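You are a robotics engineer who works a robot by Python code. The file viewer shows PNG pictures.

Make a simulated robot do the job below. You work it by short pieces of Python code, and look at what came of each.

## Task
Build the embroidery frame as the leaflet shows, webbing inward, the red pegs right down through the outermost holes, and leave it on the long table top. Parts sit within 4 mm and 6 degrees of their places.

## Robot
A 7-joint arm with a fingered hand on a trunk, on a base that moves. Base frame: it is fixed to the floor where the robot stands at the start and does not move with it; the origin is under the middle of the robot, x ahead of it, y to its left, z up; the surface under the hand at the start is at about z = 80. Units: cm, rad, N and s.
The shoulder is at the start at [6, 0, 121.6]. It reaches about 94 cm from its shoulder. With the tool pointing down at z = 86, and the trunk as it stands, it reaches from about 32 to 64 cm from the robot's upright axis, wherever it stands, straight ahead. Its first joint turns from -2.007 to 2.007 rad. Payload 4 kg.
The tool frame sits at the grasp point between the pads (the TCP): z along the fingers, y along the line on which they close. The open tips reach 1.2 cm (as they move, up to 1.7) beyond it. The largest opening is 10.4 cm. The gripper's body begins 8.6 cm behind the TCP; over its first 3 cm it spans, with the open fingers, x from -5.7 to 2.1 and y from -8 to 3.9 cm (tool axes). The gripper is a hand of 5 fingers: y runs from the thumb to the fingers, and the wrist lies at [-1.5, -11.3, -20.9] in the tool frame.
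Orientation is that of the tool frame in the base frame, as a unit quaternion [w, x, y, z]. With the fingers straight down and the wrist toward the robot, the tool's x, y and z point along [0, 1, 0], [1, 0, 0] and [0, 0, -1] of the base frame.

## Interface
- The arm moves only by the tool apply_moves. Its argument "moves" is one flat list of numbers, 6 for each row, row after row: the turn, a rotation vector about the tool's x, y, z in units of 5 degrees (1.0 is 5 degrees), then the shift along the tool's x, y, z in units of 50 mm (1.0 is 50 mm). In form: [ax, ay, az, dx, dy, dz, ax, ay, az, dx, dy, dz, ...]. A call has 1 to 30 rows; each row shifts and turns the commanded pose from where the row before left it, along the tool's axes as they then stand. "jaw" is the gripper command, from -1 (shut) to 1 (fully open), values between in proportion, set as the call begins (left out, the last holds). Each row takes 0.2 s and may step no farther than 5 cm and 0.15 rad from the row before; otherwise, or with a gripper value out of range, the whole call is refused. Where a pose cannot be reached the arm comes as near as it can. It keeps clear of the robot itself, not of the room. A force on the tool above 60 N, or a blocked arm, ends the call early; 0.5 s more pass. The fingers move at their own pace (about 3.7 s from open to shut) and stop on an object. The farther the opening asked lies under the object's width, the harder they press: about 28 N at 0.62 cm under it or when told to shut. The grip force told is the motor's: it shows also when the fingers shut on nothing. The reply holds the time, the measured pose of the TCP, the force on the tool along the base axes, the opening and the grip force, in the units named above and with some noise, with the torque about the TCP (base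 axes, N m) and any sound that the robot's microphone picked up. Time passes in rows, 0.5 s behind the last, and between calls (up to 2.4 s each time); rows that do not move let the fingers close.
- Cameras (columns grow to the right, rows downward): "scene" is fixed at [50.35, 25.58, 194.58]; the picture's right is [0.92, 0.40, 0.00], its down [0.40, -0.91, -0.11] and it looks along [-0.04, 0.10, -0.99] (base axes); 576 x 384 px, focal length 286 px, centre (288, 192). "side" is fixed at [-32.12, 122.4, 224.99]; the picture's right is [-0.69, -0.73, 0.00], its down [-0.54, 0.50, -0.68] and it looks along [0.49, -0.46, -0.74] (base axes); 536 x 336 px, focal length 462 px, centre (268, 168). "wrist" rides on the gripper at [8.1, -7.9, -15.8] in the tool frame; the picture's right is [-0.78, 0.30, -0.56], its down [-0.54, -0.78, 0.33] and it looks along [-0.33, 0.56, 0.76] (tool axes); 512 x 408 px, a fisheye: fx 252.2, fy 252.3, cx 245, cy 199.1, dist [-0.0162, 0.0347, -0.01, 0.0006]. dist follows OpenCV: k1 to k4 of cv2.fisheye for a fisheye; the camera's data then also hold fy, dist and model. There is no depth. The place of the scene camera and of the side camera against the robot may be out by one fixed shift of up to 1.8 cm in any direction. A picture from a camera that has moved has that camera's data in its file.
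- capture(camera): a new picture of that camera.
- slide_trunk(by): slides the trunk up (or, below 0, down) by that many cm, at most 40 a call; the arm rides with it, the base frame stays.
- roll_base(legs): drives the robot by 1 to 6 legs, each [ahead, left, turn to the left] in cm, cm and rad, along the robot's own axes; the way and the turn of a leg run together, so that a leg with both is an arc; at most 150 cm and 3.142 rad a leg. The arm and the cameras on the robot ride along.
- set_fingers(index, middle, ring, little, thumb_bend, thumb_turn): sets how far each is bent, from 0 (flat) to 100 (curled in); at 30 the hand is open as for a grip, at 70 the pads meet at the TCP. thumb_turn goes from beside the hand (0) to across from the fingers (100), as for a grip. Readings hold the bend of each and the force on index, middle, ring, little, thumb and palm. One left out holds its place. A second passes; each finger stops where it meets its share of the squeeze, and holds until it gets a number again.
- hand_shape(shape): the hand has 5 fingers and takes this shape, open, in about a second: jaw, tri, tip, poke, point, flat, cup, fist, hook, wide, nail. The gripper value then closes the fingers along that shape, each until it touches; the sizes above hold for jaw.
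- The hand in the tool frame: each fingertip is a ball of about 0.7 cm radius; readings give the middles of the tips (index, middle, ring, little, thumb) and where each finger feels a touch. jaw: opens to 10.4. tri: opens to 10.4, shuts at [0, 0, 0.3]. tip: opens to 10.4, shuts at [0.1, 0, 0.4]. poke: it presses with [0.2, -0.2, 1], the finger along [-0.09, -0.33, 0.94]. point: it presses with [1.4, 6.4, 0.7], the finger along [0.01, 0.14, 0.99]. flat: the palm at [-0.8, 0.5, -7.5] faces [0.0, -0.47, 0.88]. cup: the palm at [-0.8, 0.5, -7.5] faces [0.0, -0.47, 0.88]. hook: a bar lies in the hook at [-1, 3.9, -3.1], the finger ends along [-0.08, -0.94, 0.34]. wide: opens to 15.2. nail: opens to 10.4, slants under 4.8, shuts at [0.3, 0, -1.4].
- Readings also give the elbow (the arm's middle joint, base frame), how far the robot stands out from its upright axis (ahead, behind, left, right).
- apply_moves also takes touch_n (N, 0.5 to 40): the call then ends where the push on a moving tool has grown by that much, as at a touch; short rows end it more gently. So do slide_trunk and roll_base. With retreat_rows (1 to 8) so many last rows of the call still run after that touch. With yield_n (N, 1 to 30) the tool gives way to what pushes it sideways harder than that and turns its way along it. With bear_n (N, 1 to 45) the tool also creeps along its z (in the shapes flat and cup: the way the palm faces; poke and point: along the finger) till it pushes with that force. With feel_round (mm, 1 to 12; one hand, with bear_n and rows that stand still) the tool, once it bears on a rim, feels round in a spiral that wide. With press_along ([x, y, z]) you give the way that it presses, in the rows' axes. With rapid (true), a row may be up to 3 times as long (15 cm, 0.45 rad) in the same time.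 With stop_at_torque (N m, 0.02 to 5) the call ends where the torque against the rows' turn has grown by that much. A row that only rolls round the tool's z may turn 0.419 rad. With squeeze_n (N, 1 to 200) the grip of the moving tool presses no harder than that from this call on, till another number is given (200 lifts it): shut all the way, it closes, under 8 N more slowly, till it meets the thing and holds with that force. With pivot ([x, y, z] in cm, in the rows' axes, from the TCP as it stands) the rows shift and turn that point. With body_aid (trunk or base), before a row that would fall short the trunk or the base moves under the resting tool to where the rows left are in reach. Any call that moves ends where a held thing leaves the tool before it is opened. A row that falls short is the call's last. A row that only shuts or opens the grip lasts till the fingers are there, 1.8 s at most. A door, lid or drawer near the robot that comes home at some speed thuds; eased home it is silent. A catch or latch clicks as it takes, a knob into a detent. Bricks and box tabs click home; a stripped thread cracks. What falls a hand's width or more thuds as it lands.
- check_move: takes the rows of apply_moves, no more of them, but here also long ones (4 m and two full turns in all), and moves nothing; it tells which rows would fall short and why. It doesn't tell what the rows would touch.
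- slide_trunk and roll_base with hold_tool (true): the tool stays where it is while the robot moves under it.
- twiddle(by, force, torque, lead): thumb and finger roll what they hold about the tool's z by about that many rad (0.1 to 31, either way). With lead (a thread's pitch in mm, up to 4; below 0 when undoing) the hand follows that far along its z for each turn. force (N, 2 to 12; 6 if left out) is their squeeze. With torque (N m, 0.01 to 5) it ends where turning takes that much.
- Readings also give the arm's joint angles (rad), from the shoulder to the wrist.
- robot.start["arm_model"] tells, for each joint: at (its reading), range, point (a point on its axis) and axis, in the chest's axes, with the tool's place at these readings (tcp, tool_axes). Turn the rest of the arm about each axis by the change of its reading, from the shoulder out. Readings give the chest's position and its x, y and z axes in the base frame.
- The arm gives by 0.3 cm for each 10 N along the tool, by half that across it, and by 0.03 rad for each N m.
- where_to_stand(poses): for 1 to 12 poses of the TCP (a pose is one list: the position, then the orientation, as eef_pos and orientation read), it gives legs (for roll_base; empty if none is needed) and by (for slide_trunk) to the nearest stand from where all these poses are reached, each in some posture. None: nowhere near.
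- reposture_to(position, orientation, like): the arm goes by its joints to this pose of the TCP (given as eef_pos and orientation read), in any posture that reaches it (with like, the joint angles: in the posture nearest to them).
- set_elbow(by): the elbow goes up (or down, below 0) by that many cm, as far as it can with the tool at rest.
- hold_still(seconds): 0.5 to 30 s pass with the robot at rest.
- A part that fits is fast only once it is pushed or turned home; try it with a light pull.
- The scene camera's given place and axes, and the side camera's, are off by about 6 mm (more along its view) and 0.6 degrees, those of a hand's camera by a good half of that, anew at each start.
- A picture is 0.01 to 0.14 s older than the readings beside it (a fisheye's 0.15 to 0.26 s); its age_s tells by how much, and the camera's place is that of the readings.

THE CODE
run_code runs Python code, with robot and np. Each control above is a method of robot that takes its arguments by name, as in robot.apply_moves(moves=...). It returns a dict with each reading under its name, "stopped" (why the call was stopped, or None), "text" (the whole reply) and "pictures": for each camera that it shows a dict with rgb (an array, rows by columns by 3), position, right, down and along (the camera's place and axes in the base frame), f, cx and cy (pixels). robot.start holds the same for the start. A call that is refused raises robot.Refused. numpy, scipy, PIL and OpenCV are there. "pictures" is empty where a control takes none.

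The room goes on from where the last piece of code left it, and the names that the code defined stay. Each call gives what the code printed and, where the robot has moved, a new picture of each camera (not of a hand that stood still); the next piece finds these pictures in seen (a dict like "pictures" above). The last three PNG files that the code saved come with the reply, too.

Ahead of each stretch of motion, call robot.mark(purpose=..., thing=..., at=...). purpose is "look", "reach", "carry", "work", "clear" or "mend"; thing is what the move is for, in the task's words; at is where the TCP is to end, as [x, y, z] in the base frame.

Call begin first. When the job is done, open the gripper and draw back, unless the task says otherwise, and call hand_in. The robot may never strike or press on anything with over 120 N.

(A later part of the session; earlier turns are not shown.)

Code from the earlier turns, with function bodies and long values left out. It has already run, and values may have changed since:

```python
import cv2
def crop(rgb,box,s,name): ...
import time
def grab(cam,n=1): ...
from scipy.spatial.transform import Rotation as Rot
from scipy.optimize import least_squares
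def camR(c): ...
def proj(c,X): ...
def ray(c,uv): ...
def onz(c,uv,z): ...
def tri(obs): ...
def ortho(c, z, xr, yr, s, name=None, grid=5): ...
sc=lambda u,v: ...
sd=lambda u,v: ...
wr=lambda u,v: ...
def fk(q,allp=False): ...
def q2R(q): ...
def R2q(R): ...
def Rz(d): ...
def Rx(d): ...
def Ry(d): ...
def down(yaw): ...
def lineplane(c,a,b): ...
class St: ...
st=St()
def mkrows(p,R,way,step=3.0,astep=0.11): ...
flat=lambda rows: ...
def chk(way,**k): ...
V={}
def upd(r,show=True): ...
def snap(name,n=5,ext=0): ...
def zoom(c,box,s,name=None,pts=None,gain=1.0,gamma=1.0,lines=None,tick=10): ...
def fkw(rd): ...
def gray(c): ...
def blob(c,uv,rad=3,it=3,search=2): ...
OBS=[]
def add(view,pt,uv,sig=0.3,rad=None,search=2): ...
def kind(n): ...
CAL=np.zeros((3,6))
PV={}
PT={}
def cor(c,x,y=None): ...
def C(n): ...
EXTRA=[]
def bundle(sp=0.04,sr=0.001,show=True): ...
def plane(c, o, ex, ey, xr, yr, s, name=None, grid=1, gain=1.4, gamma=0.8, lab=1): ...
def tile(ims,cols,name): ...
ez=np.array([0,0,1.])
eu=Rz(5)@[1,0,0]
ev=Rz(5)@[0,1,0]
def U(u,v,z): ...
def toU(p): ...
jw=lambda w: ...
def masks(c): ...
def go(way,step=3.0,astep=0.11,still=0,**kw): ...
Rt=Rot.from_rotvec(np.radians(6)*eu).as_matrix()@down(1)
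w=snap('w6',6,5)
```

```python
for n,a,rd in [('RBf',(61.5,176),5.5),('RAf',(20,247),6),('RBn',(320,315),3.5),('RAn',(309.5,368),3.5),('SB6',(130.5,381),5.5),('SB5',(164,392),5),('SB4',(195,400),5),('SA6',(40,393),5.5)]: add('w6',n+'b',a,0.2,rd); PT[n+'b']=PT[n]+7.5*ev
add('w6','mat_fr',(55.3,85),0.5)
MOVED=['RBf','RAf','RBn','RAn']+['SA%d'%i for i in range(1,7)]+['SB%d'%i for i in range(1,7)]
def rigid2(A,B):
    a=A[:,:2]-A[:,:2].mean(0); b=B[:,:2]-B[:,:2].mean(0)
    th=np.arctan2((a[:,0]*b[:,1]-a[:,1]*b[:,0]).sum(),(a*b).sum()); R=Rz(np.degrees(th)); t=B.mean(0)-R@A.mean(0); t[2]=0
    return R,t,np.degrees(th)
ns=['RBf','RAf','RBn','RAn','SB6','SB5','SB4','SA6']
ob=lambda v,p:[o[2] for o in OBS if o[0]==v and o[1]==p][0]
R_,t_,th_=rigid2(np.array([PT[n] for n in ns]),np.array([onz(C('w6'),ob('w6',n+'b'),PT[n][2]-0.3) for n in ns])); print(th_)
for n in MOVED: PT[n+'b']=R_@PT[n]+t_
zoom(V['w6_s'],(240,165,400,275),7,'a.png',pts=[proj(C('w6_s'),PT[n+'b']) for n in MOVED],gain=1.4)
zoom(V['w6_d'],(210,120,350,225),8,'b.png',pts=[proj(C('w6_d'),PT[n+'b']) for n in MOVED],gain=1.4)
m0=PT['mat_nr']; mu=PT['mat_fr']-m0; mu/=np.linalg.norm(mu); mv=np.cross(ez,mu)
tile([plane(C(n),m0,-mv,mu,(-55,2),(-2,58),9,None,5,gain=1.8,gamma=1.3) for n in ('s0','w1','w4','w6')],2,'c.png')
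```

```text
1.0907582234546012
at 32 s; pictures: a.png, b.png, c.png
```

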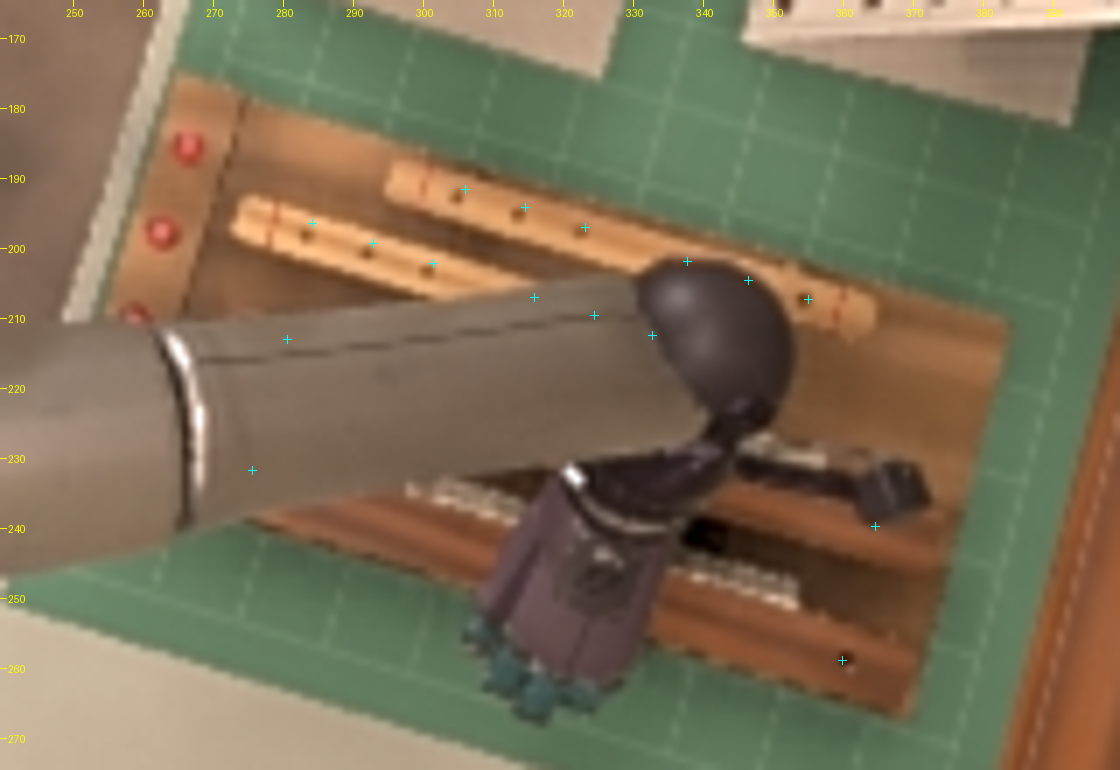

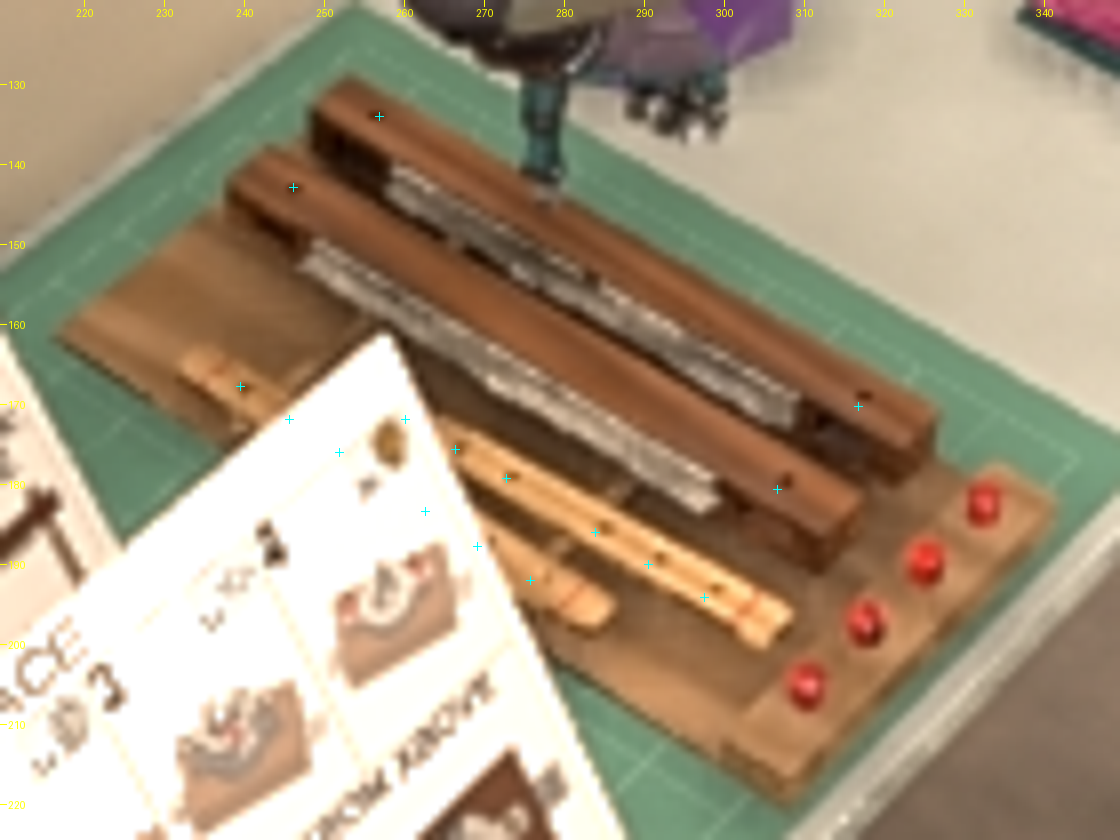

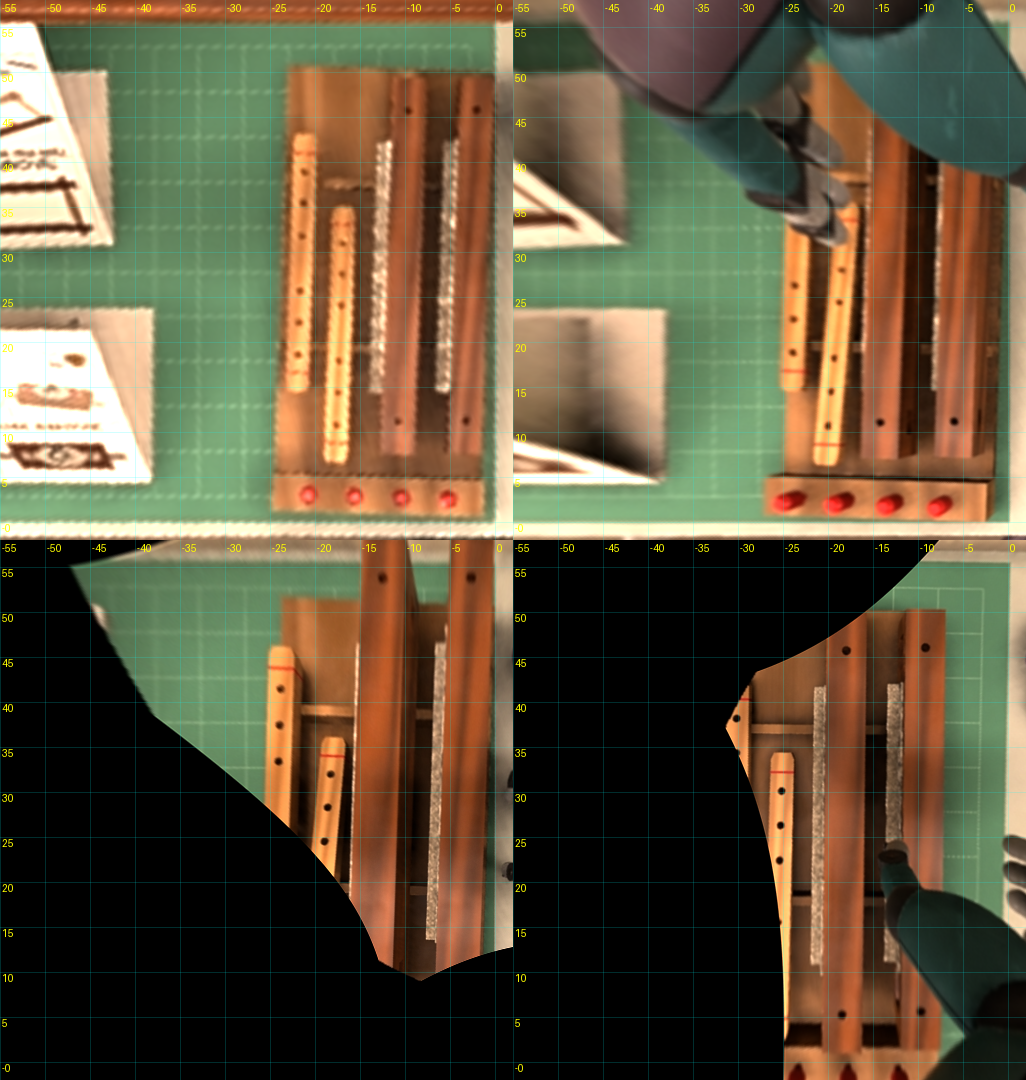

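```python
DER={}; FREE=set(); PRIOR={}
INTR=np.zeros(4)
def cor(c,x,y=None,intr=None):
    R=camR(c); d=dict(c); x=np.array(x)+(0 if y is None else y)
    d['position']=np.array(c['position'])+R@x[:3]; R2=R@Rot.from_rotvec(x[3:]).as_matrix()
    d['right'],d['down'],d['along']=R2.T
    if c.get('model')=='fisheye':
        k=INTR if intr is None else intr
        d['f']=c['f']+k[0]; d['fy']=c['fy']+k[0]; d['cx']=c['cx']+k[1]; d['cy']=c['cy']+k[2]; d['dist']=np.array(c['dist'])+[k[3],0,0,0]
    return d
def rz(a): c,s=np.cos(a),np.sin(a); return np.array([[c,-s,0],[s,c,0],[0,0,1]])
for n in MOVED: DER[n+'b']=(lambda D,n=n: rz(D['T1'][2])@(D[n]-[60,20,0])+[60+D['T1'][0],20+D['T1'][1],0])
PT['T1']=np.array([-0.8,7.2,0.035]); PT['G0']=m0+2.9*mu+2.9*mv; PT['G1']=np.array([np.arctan2(mu[1],mu[0]),4.97,4.97]); FREE|={'T1','G0','G1'}
for i in range(11):
    for j in range(16): DER['g%d_%d'%(i,j)]=(lambda D,i=i,j=j: D['G0']+rz(D['G1'][0])@[i*D['G1'][1],j*D['G1'][2],0])
def addgrid(vn,sig=0.35,maxd=48):
    c=C(vn); src=c['f32']; k=0
    OBS[:]=[o for o in OBS if not(o[0]==vn and o[1][0]=='g')]
    a=np.arange(-1.6,1.601,0.04); A,B=np.meshgrid(a,a,indexing='ij'); Rg=rz(PT['G1'][0])
    for i in range(1,10):
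        for j in range(0,10):
            nme='g%d_%d'%(i,j); X0=DER[nme](PT)
            if kind(vn)==0 and np.linalg.norm(X0-c['position'])>maxd: continue
            uv=proj(c,X0+A[...,None]*Rg[:,0]+B[...,None]*Rg[:,1]).astype(np.float32)
            im=cv2.remap(src,uv[...,0],uv[...,1],cv2.INTER_LINEAR)
            if not np.all((im[...,1]>im[...,0]*1.06)&(im[...,1]>25)): continue
            g=im[...,0]; off=[]
            for pr in (g.mean(1),g.mean(0)):
                pr=pr-np.polyval(np.polyfit(a,pr,1),a); m=np.argmax(np.where(abs(a)<0.9,pr,-99))
                rest=pr[abs(a-a[m])>0.55]
                if pr[m]-rest.mean()<max(2.5,5*rest.std()): break
                w=np.clip(pr-(pr[m]+rest.mean())/2,0,None)*(abs(a-a[m])<0.55); off.append((w*a).sum()/w.sum())
            if len(off)==2: OBS.append((vn,nme,tuple(proj(c,X0+Rg@[off[0],off[1],0])),sig)); k+=1
    return k
def bundle(sp=0.1,sr=0.003,show=True,si=(1.5,1.5,1.5,0.004)):
    pts=sorted(({o[1] for o in OBS}-set(DER))|FREE); used=sorted({o[1] for o in OBS}&set(DER)); wv=sorted({o[0] for o in OBS if kind(o[0])==0})
    for p in pts:
        if p not in PT: PT[p]=tri([(C(o[0]),o[2]) for o in OBS if o[1]==p])[0]
    byv={}
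    for o in OBS: byv.setdefault(o[0],[]).append(o)
    al=pts+used
    byv={v:(np.array([al.index(o[1]) for o in L]),np.array([o[2] for o in L]),np.array([o[3] for o in L])[:,None]) for v,L in byv.items()}
    x0=np.concatenate([CAL.ravel(),INTR]+[PV.get(v,np.zeros(6)) for v in wv]+[PT[p] for p in pts])
    sc_=np.array([[0.3]*3+[0.006]*3,[1]*3+[0.01]*3,[1]*3+[0.01]*3])
    def un(x): return x[:18].reshape(3,6),x[18:22],x[22:22+6*len(wv)].reshape(-1,6),x[22+6*len(wv):].reshape(-1,3)
    def f(x):
        cal,it,pv,X=un(x); res=[(cal/sc_).ravel(),it/np.array(si),(pv/np.array([sp]*3+[sr]*3)).ravel()]
        D=dict(zip(pts,X)); XX=np.array(list(X)+[DER[n](D) for n in used])
        for v,(idx,uv,sg) in byv.items():
            c=cor(V[v],cal[kind(v)],pv[wv.index(v)] if v in wv else None,it)
            res.append(((proj(c,XX[idx])-uv)/sg).ravel())
        for e in EXTRA: res.append(np.atleast_1d(e(D)))
        return np.concatenate(res)
    s=least_squares(f,x0,loss='soft_l1',f_scale=2,x_scale='jac',max_nfev=15)
    cal,it,pv,X=un(s.x); CAL[:]=cal; INTR[:]=it; PV.update(dict(zip(wv,pv))); PT.update(dict(zip(pts,X)))
    for n in DER:
        if n[0]!='g': PT[n]=DER[n](PT)
    cov=np.sqrt(np.diag(np.linalg.pinv(s.jac.T@s.jac))); _,_,_,SX=un(cov)
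    print('cost',s.cost,'n',len(s.fun)-len(x0)); print(CAL, cov[:6],'intr',INTR,cov[18:22])
    for v in wv: print(v,'base shift',camR(V[v])@PV[v][:3],'rot',camR(V[v])@np.degrees(PV[v][3:]))
    if show:
        for p,sx in zip(pts,SX):
            if show is True or p in show: print(p,PT[p],sx.round(2))
    for o in OBS:
        e=proj(C(o[0]),DER[o[1]](PT) if o[1] in DER else PT[o[1]])-o[2]
        if np.linalg.norm(e)>3.5*o[3]: print('outlier',o[:2],e)
for n,a in [('SA1',(305,192.6)),('SA2',(313.5,195.2)),('SA3',(322.4,197.6)),('SA6',(354.6,207.3)),('SB1',(283.2,198)),('SB2',(292,200.5)),('SB3',(300.6,203.3)),('RBf',(360.4,258.8))]: add('w6_s',n+'b',a,0.25,2,1)
for n,a in [('RBn',(317.8,169)),('RAn',(307.7,179.6)),('SB1',(298.8,193)),('SB2',(292,189.1)),('SB3',(285,185.2))]: add('w6_d',n+'b',a,0.3,2,1)
print([addgrid(v) for v in ('s0','w0','w1','w2','w4','w5','w6','w6_s','d0')])
EXTRA.append(lambda D:(D['G0'][2]-D['mat_nr'][2])/0.02)
t=time.time(); bundle(show=['G0','G1','T1','RBn','RBf','SA1','SA6','SB1','SB6']); print(time.time()-t)
```

```text
[25, 0, 0, 1, 7, 2, 6, 11, 5]
cost 52.719615881169446 n 252
[[ 0.445 -0.185  0.259  0.    -0.004 -0.001]
 [ 0.12   0.876  0.747  0.003  0.007 -0.   ]
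 [-1.206 -0.253  0.502  0.003  0.    -0.002]] [0.176 0.148 0.234 0.004 0.004 0.003] intr [ 1.383  0.467 -0.604 -0.002] [0.855 0.996 0.967 0.002]
w0 base shift [ 0.017 -0.048  0.01 ] rot [ 0.056  0.003 -0.279]
w1 base shift [-0.046 -0.001  0.034] rot [-0.069  0.036 -0.31 ]
w2 base shift [-0.063 -0.004  0.08 ] rot [0.233 0.076 0.258]
w4 base shift [ 0.07   0.014 -0.106] rot [-0.326  0.125 -0.036]
w5 base shift [0.055 0.015 0.068] rot [ 0.091 -0.101 -0.058]
w6 base shift [-0.042  0.03  -0.085] rot [-0.091  0.139  0.752]
G0 [40.89  11.495 80.438] [0.13 0.14 0.33]
G1 [0.115 4.999 5.013] [0.   0.02 0.02]
RBf [82.193 16.05  85.594] [0.11 0.11 0.32]
RBn [49.321 13.321 85.607] [0.1  0.1  0.32]
SA1 [54.266 32.071 82.998] [0.12 0.14 0.32]
SA6 [74.194 33.68  82.999] [0.12 0.13 0.32]
SB1 [47.184 26.997 83.67 ] [0.12 0.14 0.33]
SB6 [67.075 28.641 82.208] [0.1  0.11 0.32]
T1 [-1.047  7.22   0.039] [0.04 0.04 0.  ]
1.3690555095672607
at 32 s; pictures: none, as the robot has not moved
```

```python
def mount():
    wv=[n for n in V if kind(n)==0]
    ps=np.array([V[n]['tR'].T@(V[n]['position']-V[n]['tp']) for n in wv]); Rs=Rot.from_matrix(np.array([V[n]['tR'].T@camR(V[n]) for n in wv]))
    return ps.mean(0),Rs.mean().as_matrix(),ps.std(0),np.degrees((Rs*Rs.mean().inv()).as_rotvec()).std(0)
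MP,MR,a_,b_=mount(); print(MP,MR.T,a_,b_)
MP=np.array([8.1,-7.9,-15.82])
def CT(n):
    c=dict(V[n]); c['position']=MP; c['right'],c['down'],c['along']=MR.T; return cor(c,CAL[0])
def ball(c,X,r):
    d=X-c['position']; d/=np.linalg.norm(d); a=np.cross(d,[1,0,0]); a/=np.linalg.norm(a); b=np.cross(d,a)
    t=np.linspace(0,2*np.pi,40)[:,None]; return proj(c,X+r*(np.cos(t)*a+np.sin(t)*b))
tile([zoom(V[n],(195,160,325,345),5,None,gain=1.6,lines=[ball(CT(n),t,0.7) for t in V[n]['tips']]) for n in ('w2','w1')],2,'a.png')
d=PT['RBfb']-PT['RBnb']; d/=np.linalg.norm(d); nrm=np.cross(ez,d)
tile([plane(C('w6'),PT['RBfb']+1.8*nrm,d,ez,(-6,6),(-5,1),50,gain=3.5),plane(C('w6'),PT['RBfb'],d,nrm,(-6,6),(-3,3),50,gain=2),zoom(V['w6'],(15,150,115,250),6,gain=3.5),plane(C('w6'),PT['RBnb']+1.8*nrm,d,ez,(-6,6),(-5,1),50,gain=3.5)],2,'b.png')
```

```text
[  8.128  -7.792 -15.914] [[-0.776  0.296 -0.558]
 [-0.535 -0.776  0.333]
 [-0.334  0.556  0.761]] [0.09  0.086 0.057] [0.066 0.087 0.089]
at 32 s; pictures: a.png, b.png
```

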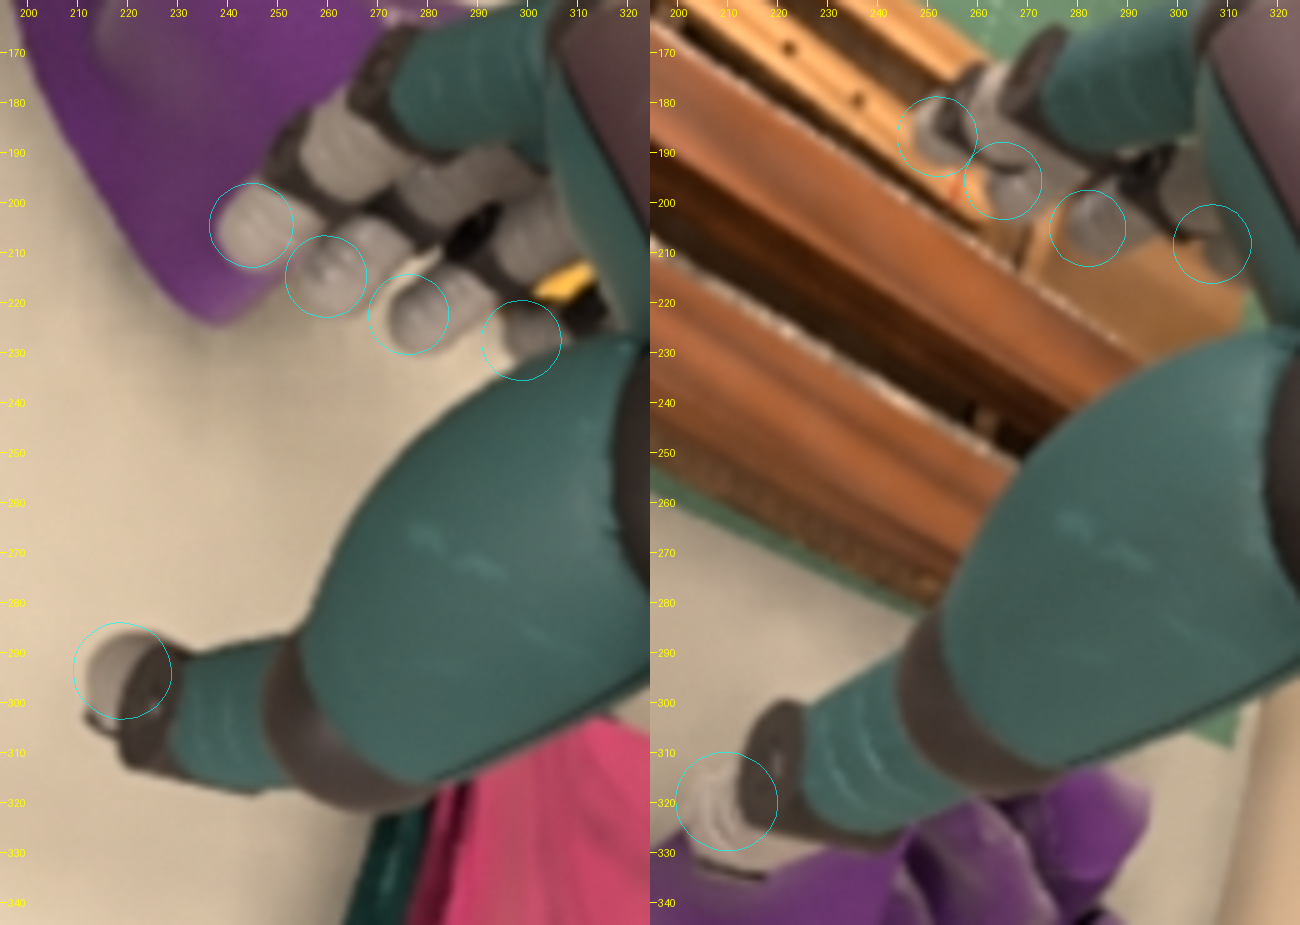

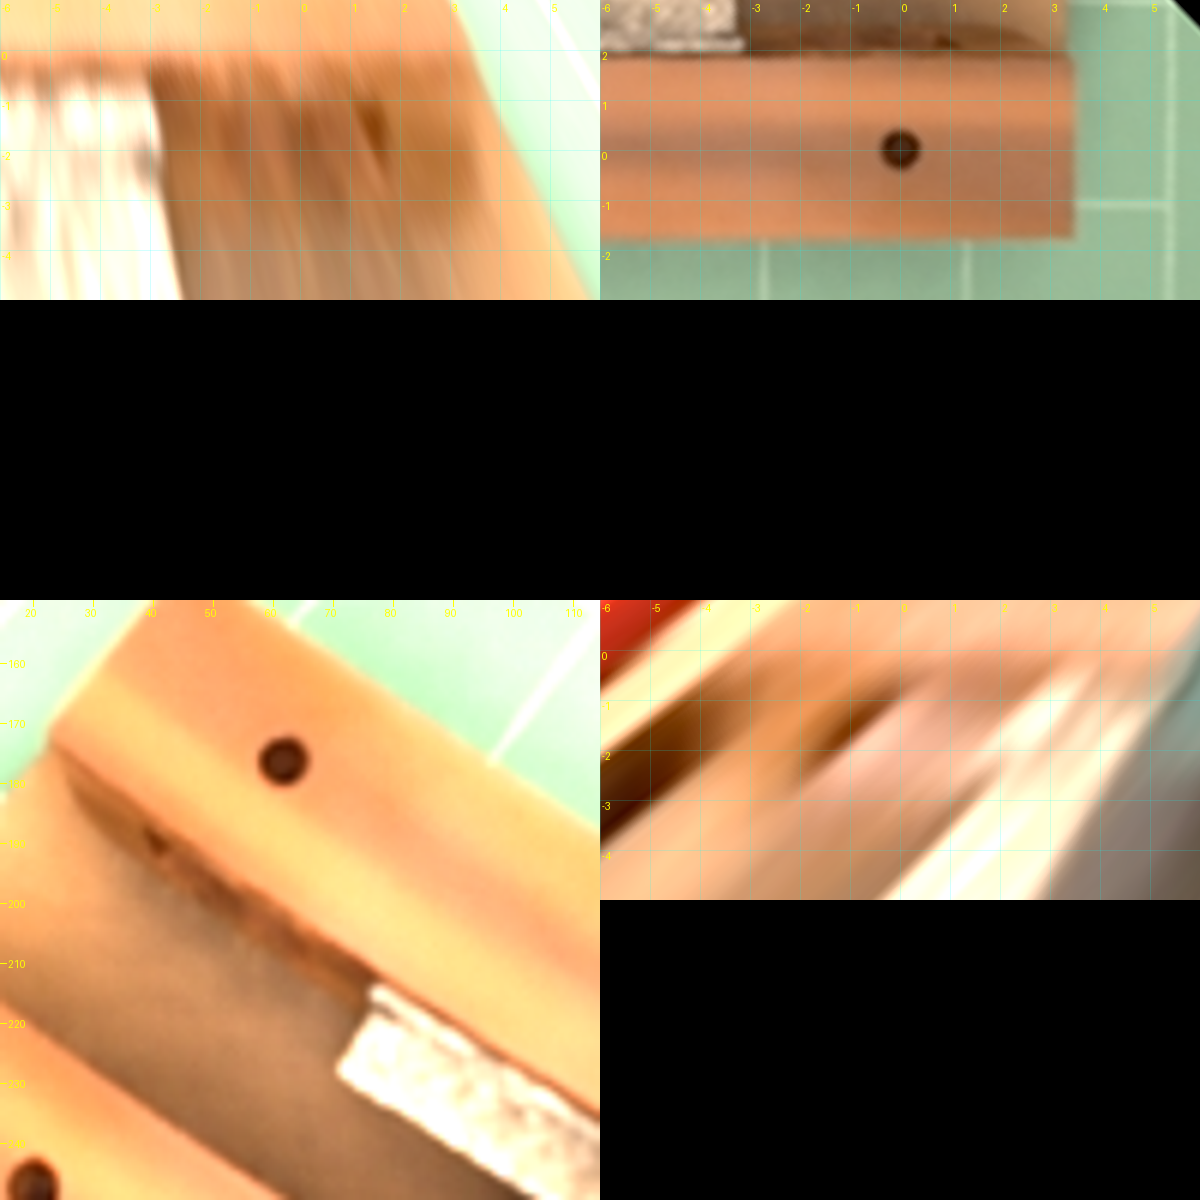

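```python
MP=np.array([8.11,-7.86,-15.84])
EXTRA.append(lambda D:(D['G0'][2]-80.08)/0.06)
bundle(sr=0.005,show=['G0','G1','T1','RBn','RBf','SA1','SA6','SB1','SB6'])
print(proj(CT('w2'),V['w2']['tips']))
def true_tool(n):
    c=C(n); ct=CT(n); R=camR(c)@camR(ct).T; return c['position']-R@ct['position'],R
def yawof(R): return np.degrees(np.arctan2(R[1,1],R[0,1]))
for n in ('w1','w2','w4','w6'):
    p,R=true_tool(n); print(n,'true-cmd',p-V[n]['cp'],np.degrees(Rot.from_matrix(R@V[n]['cR'].T).as_rotvec()))
# flap corner height
c4=dict(C('w4')); Rm=rz(PT['T1'][2]); c4['position']=Rm@(c4['position']-[60,20,0])+[60+PT['T1'][0],20+PT['T1'][1],0]
for k in('right','down','along'): c4[k]=Rm@c4[k]
print(tri([(c4,(213.5,71.5)),(C('w6'),(70.7,227.8))]),tri([(c4,(69,353)),(C('w6'),(290.5,333))]))
mid=(PT['RBnb']+PT['RBfb'])/2; d=PT['RBfb']-PT['RBnb']; print(mid,toU(mid),np.linalg.norm(d),np.degrees(np.arctan2(d[1],d[0])))
```

```text
cost 43.95163933311511 n 253
[[ 0.305 -0.073  0.489  0.    -0.003 -0.002]
 [ 0.079  0.871  0.917  0.003  0.008 -0.001]
 [-1.098 -0.112  0.397  0.003 -0.    -0.002]] [0.105 0.104 0.155 0.004 0.004 0.004] intr [ 1.11   0.707 -0.614 -0.002] [0.906 1.02  0.989 0.002]
w0 base shift [-0.002 -0.035  0.017] rot [ 0.057 -0.01  -0.341]
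w1 base shift [-0.065  0.008  0.035] rot [-0.076  0.041 -0.318]
w2 base shift [-0.027 -0.02   0.073] rot [0.269 0.108 0.297]
w4 base shift [ 0.09  -0.009 -0.104] rot [-0.391  0.165 -0.053]
w5 base shift [0.03  0.007 0.032] rot [ 0.117 -0.12  -0.095]
w6 base shift [-0.032  0.054 -0.089] rot [-0.074  0.104  0.861]
G0 [40.875 11.458 80.091] [0.13 0.15 0.06]
G1 [0.116 5.009 5.021] [0.   0.02 0.02]
RBf [82.223 16.071 85.281] [0.11 0.11 0.08]
RBn [49.311 13.314 85.293] [0.1  0.11 0.08]
SA1 [54.251 32.095 82.676] [0.13 0.13 0.08]
SA6 [74.198 33.72  82.678] [0.13 0.13 0.08]
SB1 [47.162 27.009 83.352] [0.12 0.14 0.1 ]
SB6 [67.074 28.666 81.894] [0.11 0.11 0.08]
T1 [-1.05   7.224  0.04 ] [0.05 0.04 0.  ]
[[246.315 203.832]
 [261.341 214.215]
 [278.013 221.868]
 [300.739 227.114]
 [220.403 293.989]]
w1 true-cmd [ 0.011 -0.098  0.3  ] [-0.583  0.005 -0.418]
w2 true-cmd [-0.074  0.094  0.214] [ 0.125 -0.163  0.332]
w4 true-cmd [ 0.275 -0.198 -0.229] [-0.691 -0.126 -0.178]
w6 true-cmd [ 0.318 -0.195 -0.172] [-0.34   0.056  0.725]
(array([77.877, 27.007, 83.703]), [array([0.9, 0. ]), array([-0.2,  1. ])]) (array([51.09 , 23.605, 83.674]), [array([-0.8,  0.1]), array([-0.2, -0.3])])
[64.926 22.153 85.287] [66.61  16.41  85.287] 33.02651061191464 7.099337139923171
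at 32 s; pictures: none, as the robot has not moved
```

```python
dn=d/np.linalg.norm(d)
tg=mid+0.4*dn-np.array([0.3,-0.18,0]); tg[2]=84.92
robot.mark(purpose='reach',thing='first roller of the embroidery frame',at=list(tg))
r=go([(tg+[0,0,2.5],down(-83.3),2.0),(tg,None,0.7)],jaw=jw(5.6))
snap('g1',3)
r=go([],still=8,jaw=-1,squeeze_n=22)
print(r['fingertips'])
snap('g2',3)
tile([zoom(V[n],(0,100,380,408),2,None,gain=1.5,tick=50) for n in('g1','g2')],2,'a.png')
```

```text
t 33.7 stop: None | pos [65.11 22.24 84.79] err [ 0.087 -0.143 -0.13 ] rot err deg [-0.337 -0.135 -0.277]
  F [0.1, 0.5, -0.4] T [-0.03, 0.02, -0.01] w 5.49 grip 0.1 [0.0, 0.0, 0.1, 0.0, 0.0, 0.0] q [-0.501, 1.525, 0.119, 0.569, 2.421, -1.407, -0.904]
   joints allow a turn about the tool's z of : [0.175, -1.396]
  cmd U [66.726 16.63  84.92 ] meas U [66.801 16.481 84.79 ]
t 36.5 stop: None | pos [65.09 22.25 84.84] err [ 0.067 -0.133 -0.08 ] rot err deg [-0.101 -0.236  0.067]
  F [0.2, 1.2, 3.5] T [0.12, -0.04, 0.02] w 2.98 grip 22.0 [11.9, 6.0, 3.8, 0.0, 25.9, 0.1] q [-0.499, 1.52, 0.12, 0.579, 2.421, -1.396, -0.904]
   mean force : [-0.16, 0.23, 1.41]
   touch : [[0.55, 1.64, 0.41], [-1.04, 1.73, 0.45], [-2.83, 1.71, 0.09], None, [0.07, -2.25, 0.4]]
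   joints allow a turn about the tool's z of : [0.175, -1.396]
  cmd U [66.726 16.63  84.92 ] meas U [66.782 16.492 84.84 ]
[[0.68, 2.15, 0.42], [-1.12, 2.22, 0.37], [-2.78, 2.16, 0.06], [-4.32, 1.88, -1.18], [-0.03, -2.58, 0.26]]
at 37 s; pictures: scene, wrist, side, a.png
```

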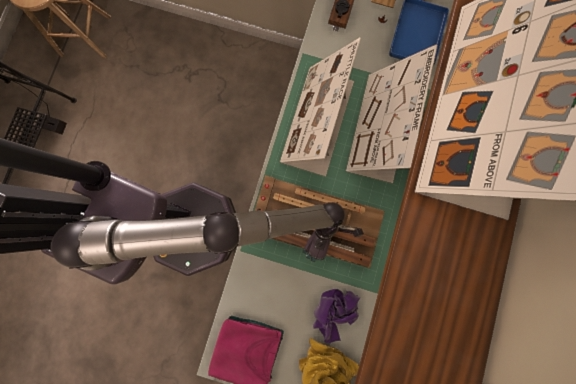

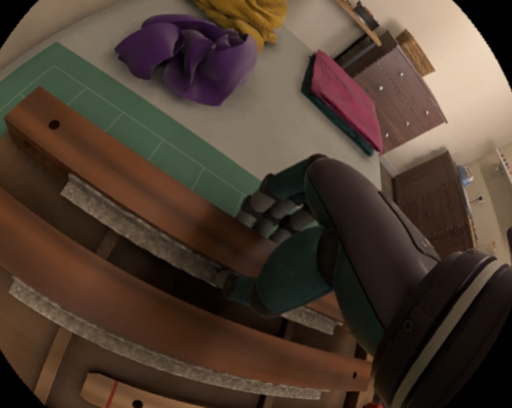

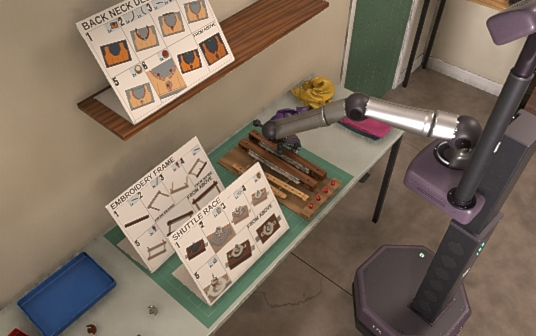

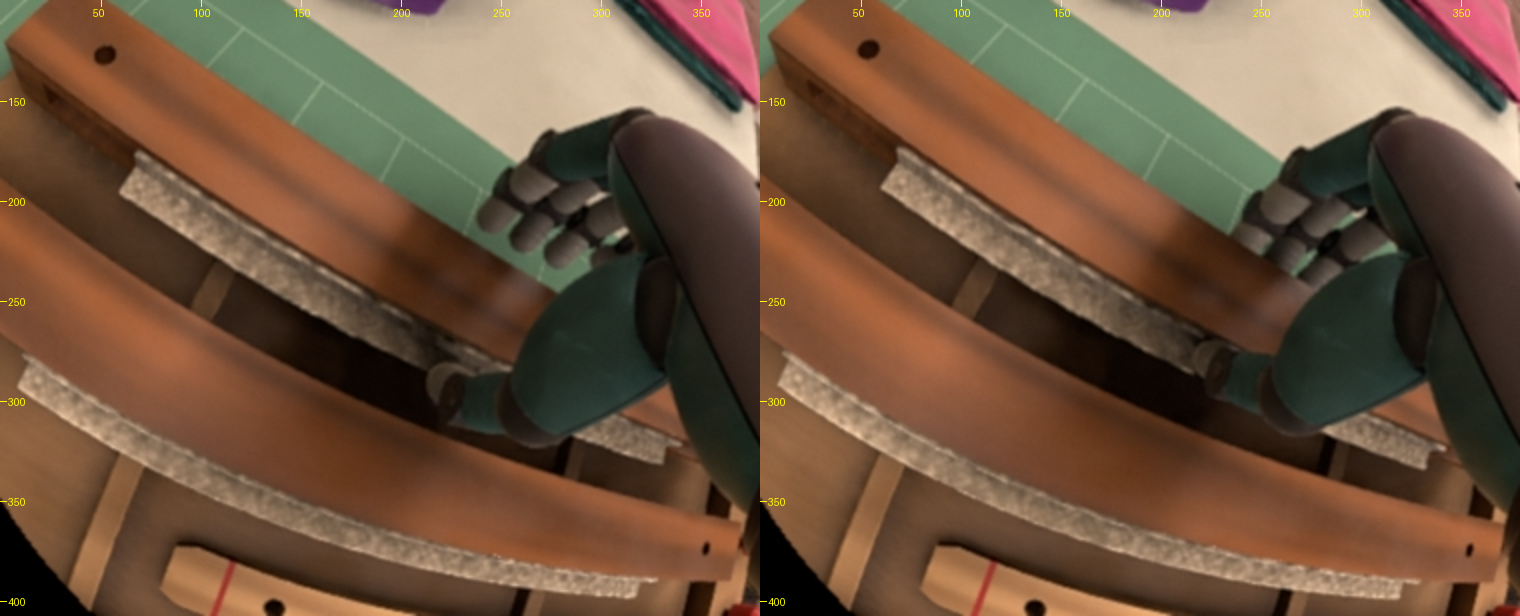

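```python
robot.mark(purpose='carry',thing='first roller of the embroidery frame',at=list(U(54.1,11.5,82.9)))
r=go([(st.cp+[0,0,1.0],None,0.5),(st.cp+[0,0,4.5]-1.0*ev,None,1.5)],still=2)
snap('g3',3)
print(blob(V['g2'],(54,124),6),blob(V['g3'],(54,124),6,search=12))
```

```text
t 38.0 stop: None | pos [65.19 21.43 89.18] err [ 0.08   0.044 -0.24 ] rot err deg [-0.108 -0.121 -0.048]
  F [-0.7, 0.2, -2.4] T [0.0, 0.01, -0.03] w 2.93 grip 21.8 [11.8, 5.6, 3.3, 0.0, 20.7, 0.0] q [-0.49, 1.389, 0.094, 0.703, 2.447, -1.396, -0.916]
   mean force : [0.39, -0.09, -3.11]
   touch : [[0.57, 1.67, 0.4], [-1.07, 1.71, 0.4], [-2.79, 1.74, -0.06], None, [0.09, -2.1, 0.32]]
   joints allow a turn about the tool's z of : [0.349, -3.665]
  cmd U [66.726 15.63  89.42 ] meas U [66.81  15.667 89.18 ]
(53.97, 124.25) (56.69, 122.56)
at 38 s; pictures: scene, wrist, side
```

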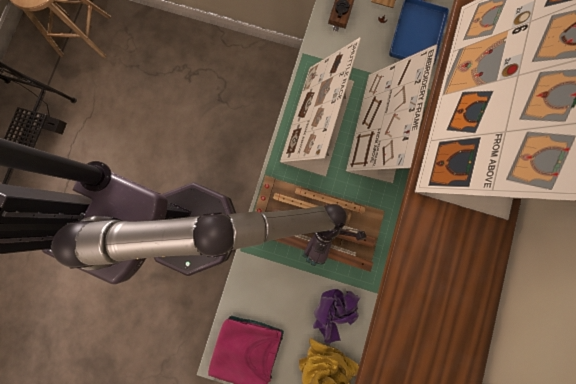

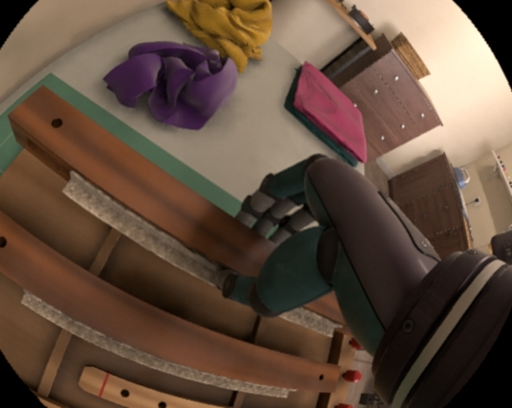

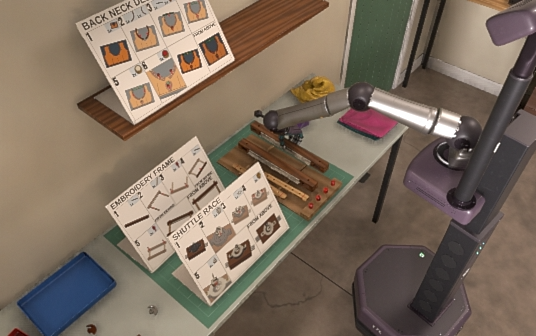

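```python
way=[(U(62,11,92.5),down(-40)),(U(57,8,92.5),down(40)),(U(54.2,9.5,88),down(96.7))]
chk(way)
r=go(way,astep=0.115)
snap('g4',5,4)
plane(C('g4_s'),[0,0,81.1],-ev,eu,(-45,25),(30,100),14,'b.png',5)
zoom(V['g4'],(0,0,512,408),2,'a.png',gain=1.5,tick=50)
```

```text
10 every row is in reach
fingertips at the last pose, as now bent (base frame): [[52.5, 16.1, 87.4], [54.1, 16.4, 87.4], [55.8, 16.6, 87.8], [57.3, 16.5, 89.1], [53.5, 11.5, 87.6]]
t 44.3 stop: None | pos [53.22 14.17 87.96] err [ 0.054 -0.018 -0.04 ] rot err deg [-0.343 -0.02  -0.162]
  F [0.1, 0.3, -3.3] T [0.05, 0.01, 0.03] w 2.92 grip 22.3 [11.4, 5.9, 3.3, 0.0, 20.8, 0.0] q [0.49, 1.311, 0.848, 1.489, -0.307, 0.677, -1.555]
   touch : [[0.64, 1.72, 0.37], [-1.08, 1.75, 0.42], [-2.71, 1.66, 0.09], None, [0.01, -2.12, 0.29]]
   joints allow a turn about the tool's z of : [6.283, -2.269]
  cmd U [54.2  9.5 88. ] meas U [54.252  9.478 87.96 ]
at 44 s; pictures: scene, wrist, side, b.png, a.png
```

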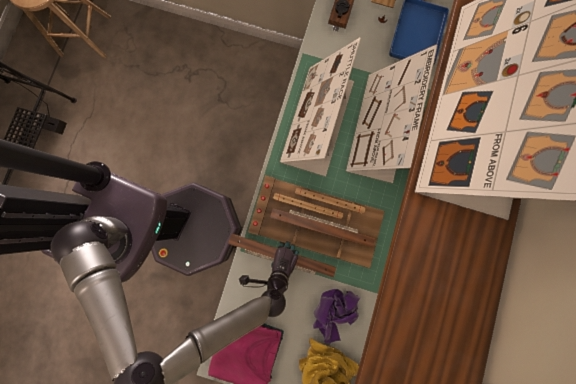

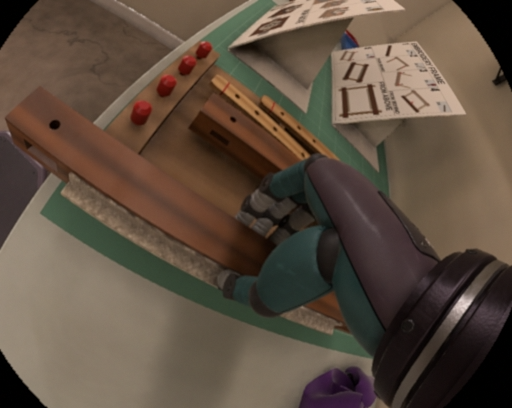

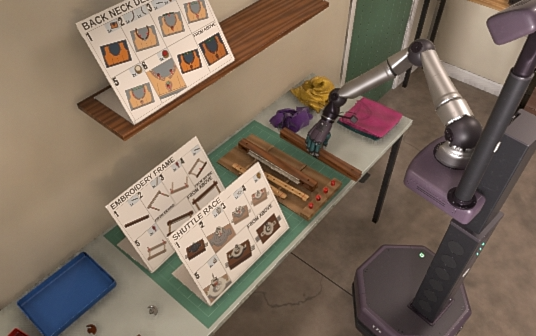

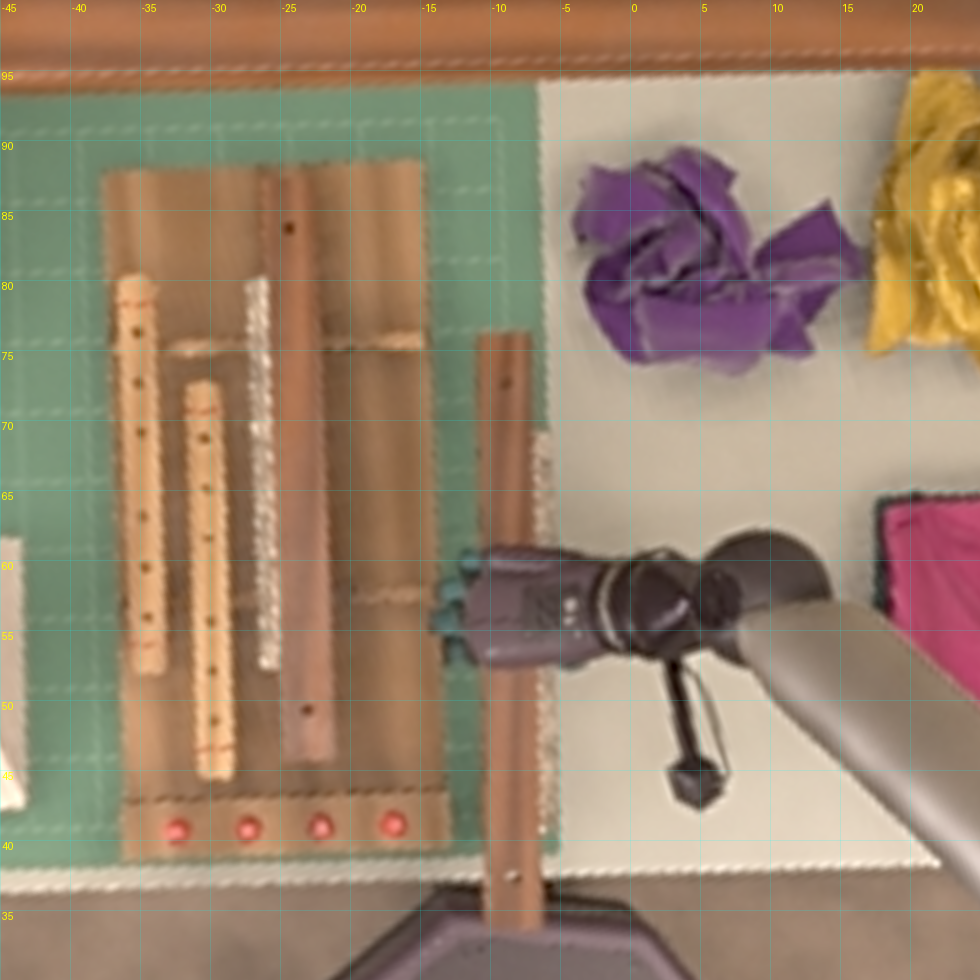

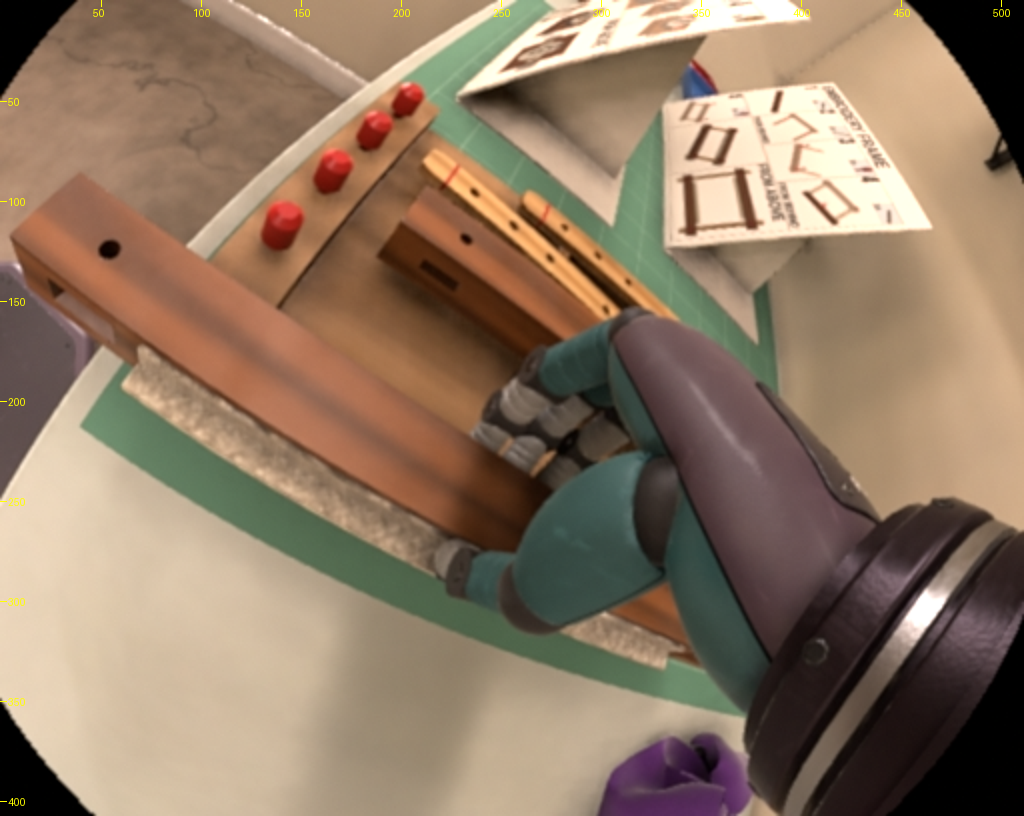

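```python
def auto(vn,names,rad=None,sig=None,search=None,dia=0.8):
    c=C(vn)
    for n in names:
        uv=proj(c,PT[n]); dist=np.linalg.norm(PT[n]-c['position'])
        rd=rad or max(2,dia/2*c['f']/dist*1.15+1.6)
        try: got=add(vn,n,uv,sig or (0.2 if kind(vn)==0 else 0.3),rd,search or (4 if kind(vn)==0 else 1)); print(vn,n,np.round(np.array(got)-uv,1),end='; ')
        except Exception as e: print(n,'fail',e)
    print()
auto('g4',['RAnb','SB1b','SB2b','SB3b','SA1b']); auto('g4_s',['RAnb','RAfb']+['SA%db'%i for i in range(1,7)]+['SB%db'%i for i in range(1,7)],rad=2)
add('g4','mat_nr',(39.3,212.5),0.5); print(addgrid('g4'),addgrid('g3'),addgrid('g1'))
auto('g3',['RAnb','SB6b','SB5b']); auto('g1',['RAnb','RBfb'])
add('g4','hn',(54,124),0.2,7)
add('g4_s','hf',proj(C('g4_s'),U(72.7,8.9,81.1)),0.3,2,1)
zoom(V['g4_d'],(270,120,370,190),8,'a.png',gain=1.4)
print(toU(onz(C('g4'),ob('g4','hn'),88.4)),toU(onz(C('g4_s'),ob('g4_s','hf'),88.4)),tri([(C('g4'),ob('g4','hn')),(C('g4_s'),proj(C('g4_s'),U(37.3,8.4,81.1)))]))
bundle(sr=0.005,show=False) if False else None
ra=PT['RAfb']-PT['RAnb']; ra/=np.linalg.norm(ra); rn=np.cross(ez,ra)
tile([plane(C('g4'),PT['RAnb']-1.8*rn,ra,ez,(-5,5),(-5,1),55,gain=2.2),zoom(V['g4'],(0,110,90,190),6,gain=2),zoom(V['g4'],(120,30,225,135),5,gain=1.6),zoom(V['g4'],(325,35,470,130),4,gain=1.1)],2,'b.png')
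plane(C('g4_s'),PT['RAnb']*[1,1,0]+81.1*ez,-rn,ra,(-16,16),(-14,40),18,'c.png',2)
```

```text
g4 RAnb [-1.7  0.8]; g4 SB1b [-2.1  0.5]; g4 SB2b [ 4.8 -4.8]; g4 SB3b [-1.8  0. ]; g4 SA1b [-6.5  6. ]; 
g4_s RAnb [-0.2 -0. ]; g4_s RAfb [ 0.2 -0. ]; g4_s SA1b [-0.1  0. ]; g4_s SA2b [-0.1  0. ]; g4_s SA3b [ 0.2 -0.1]; g4_s SA4b [-0.1  0. ]; g4_s SA5b [-0.1 -0.1]; g4_s SA6b [0.  0.2]; g4_s SB1b [-0.  0.]; g4_s SB2b [-0.1 -0. ]; g4_s SB3b [-0.1  0. ]; g4_s SB4b [-0.4 -0. ]; g4_s SB5b [-0.3  0.1]; g4_s SB6b [ 0.1 -0.1]; 
0 0 4
g3 RAnb [ 0.9 -0.1]; g3 SB6b [2.  1.5]; g3 SB5b [2.  1.1]; 
g1 RAnb [-1.5 -0.5]; g1 RBfb [-0.5  4.7]; 
[38.559  8.584 88.4  ] [71.346  9.658 88.4  ] (array([37.183, 12.325, 87.473]), [array([0.9, 0.1]), array([-0.2,  0.1])])
at 44 s; pictures: a.png, b.png, c.png
```

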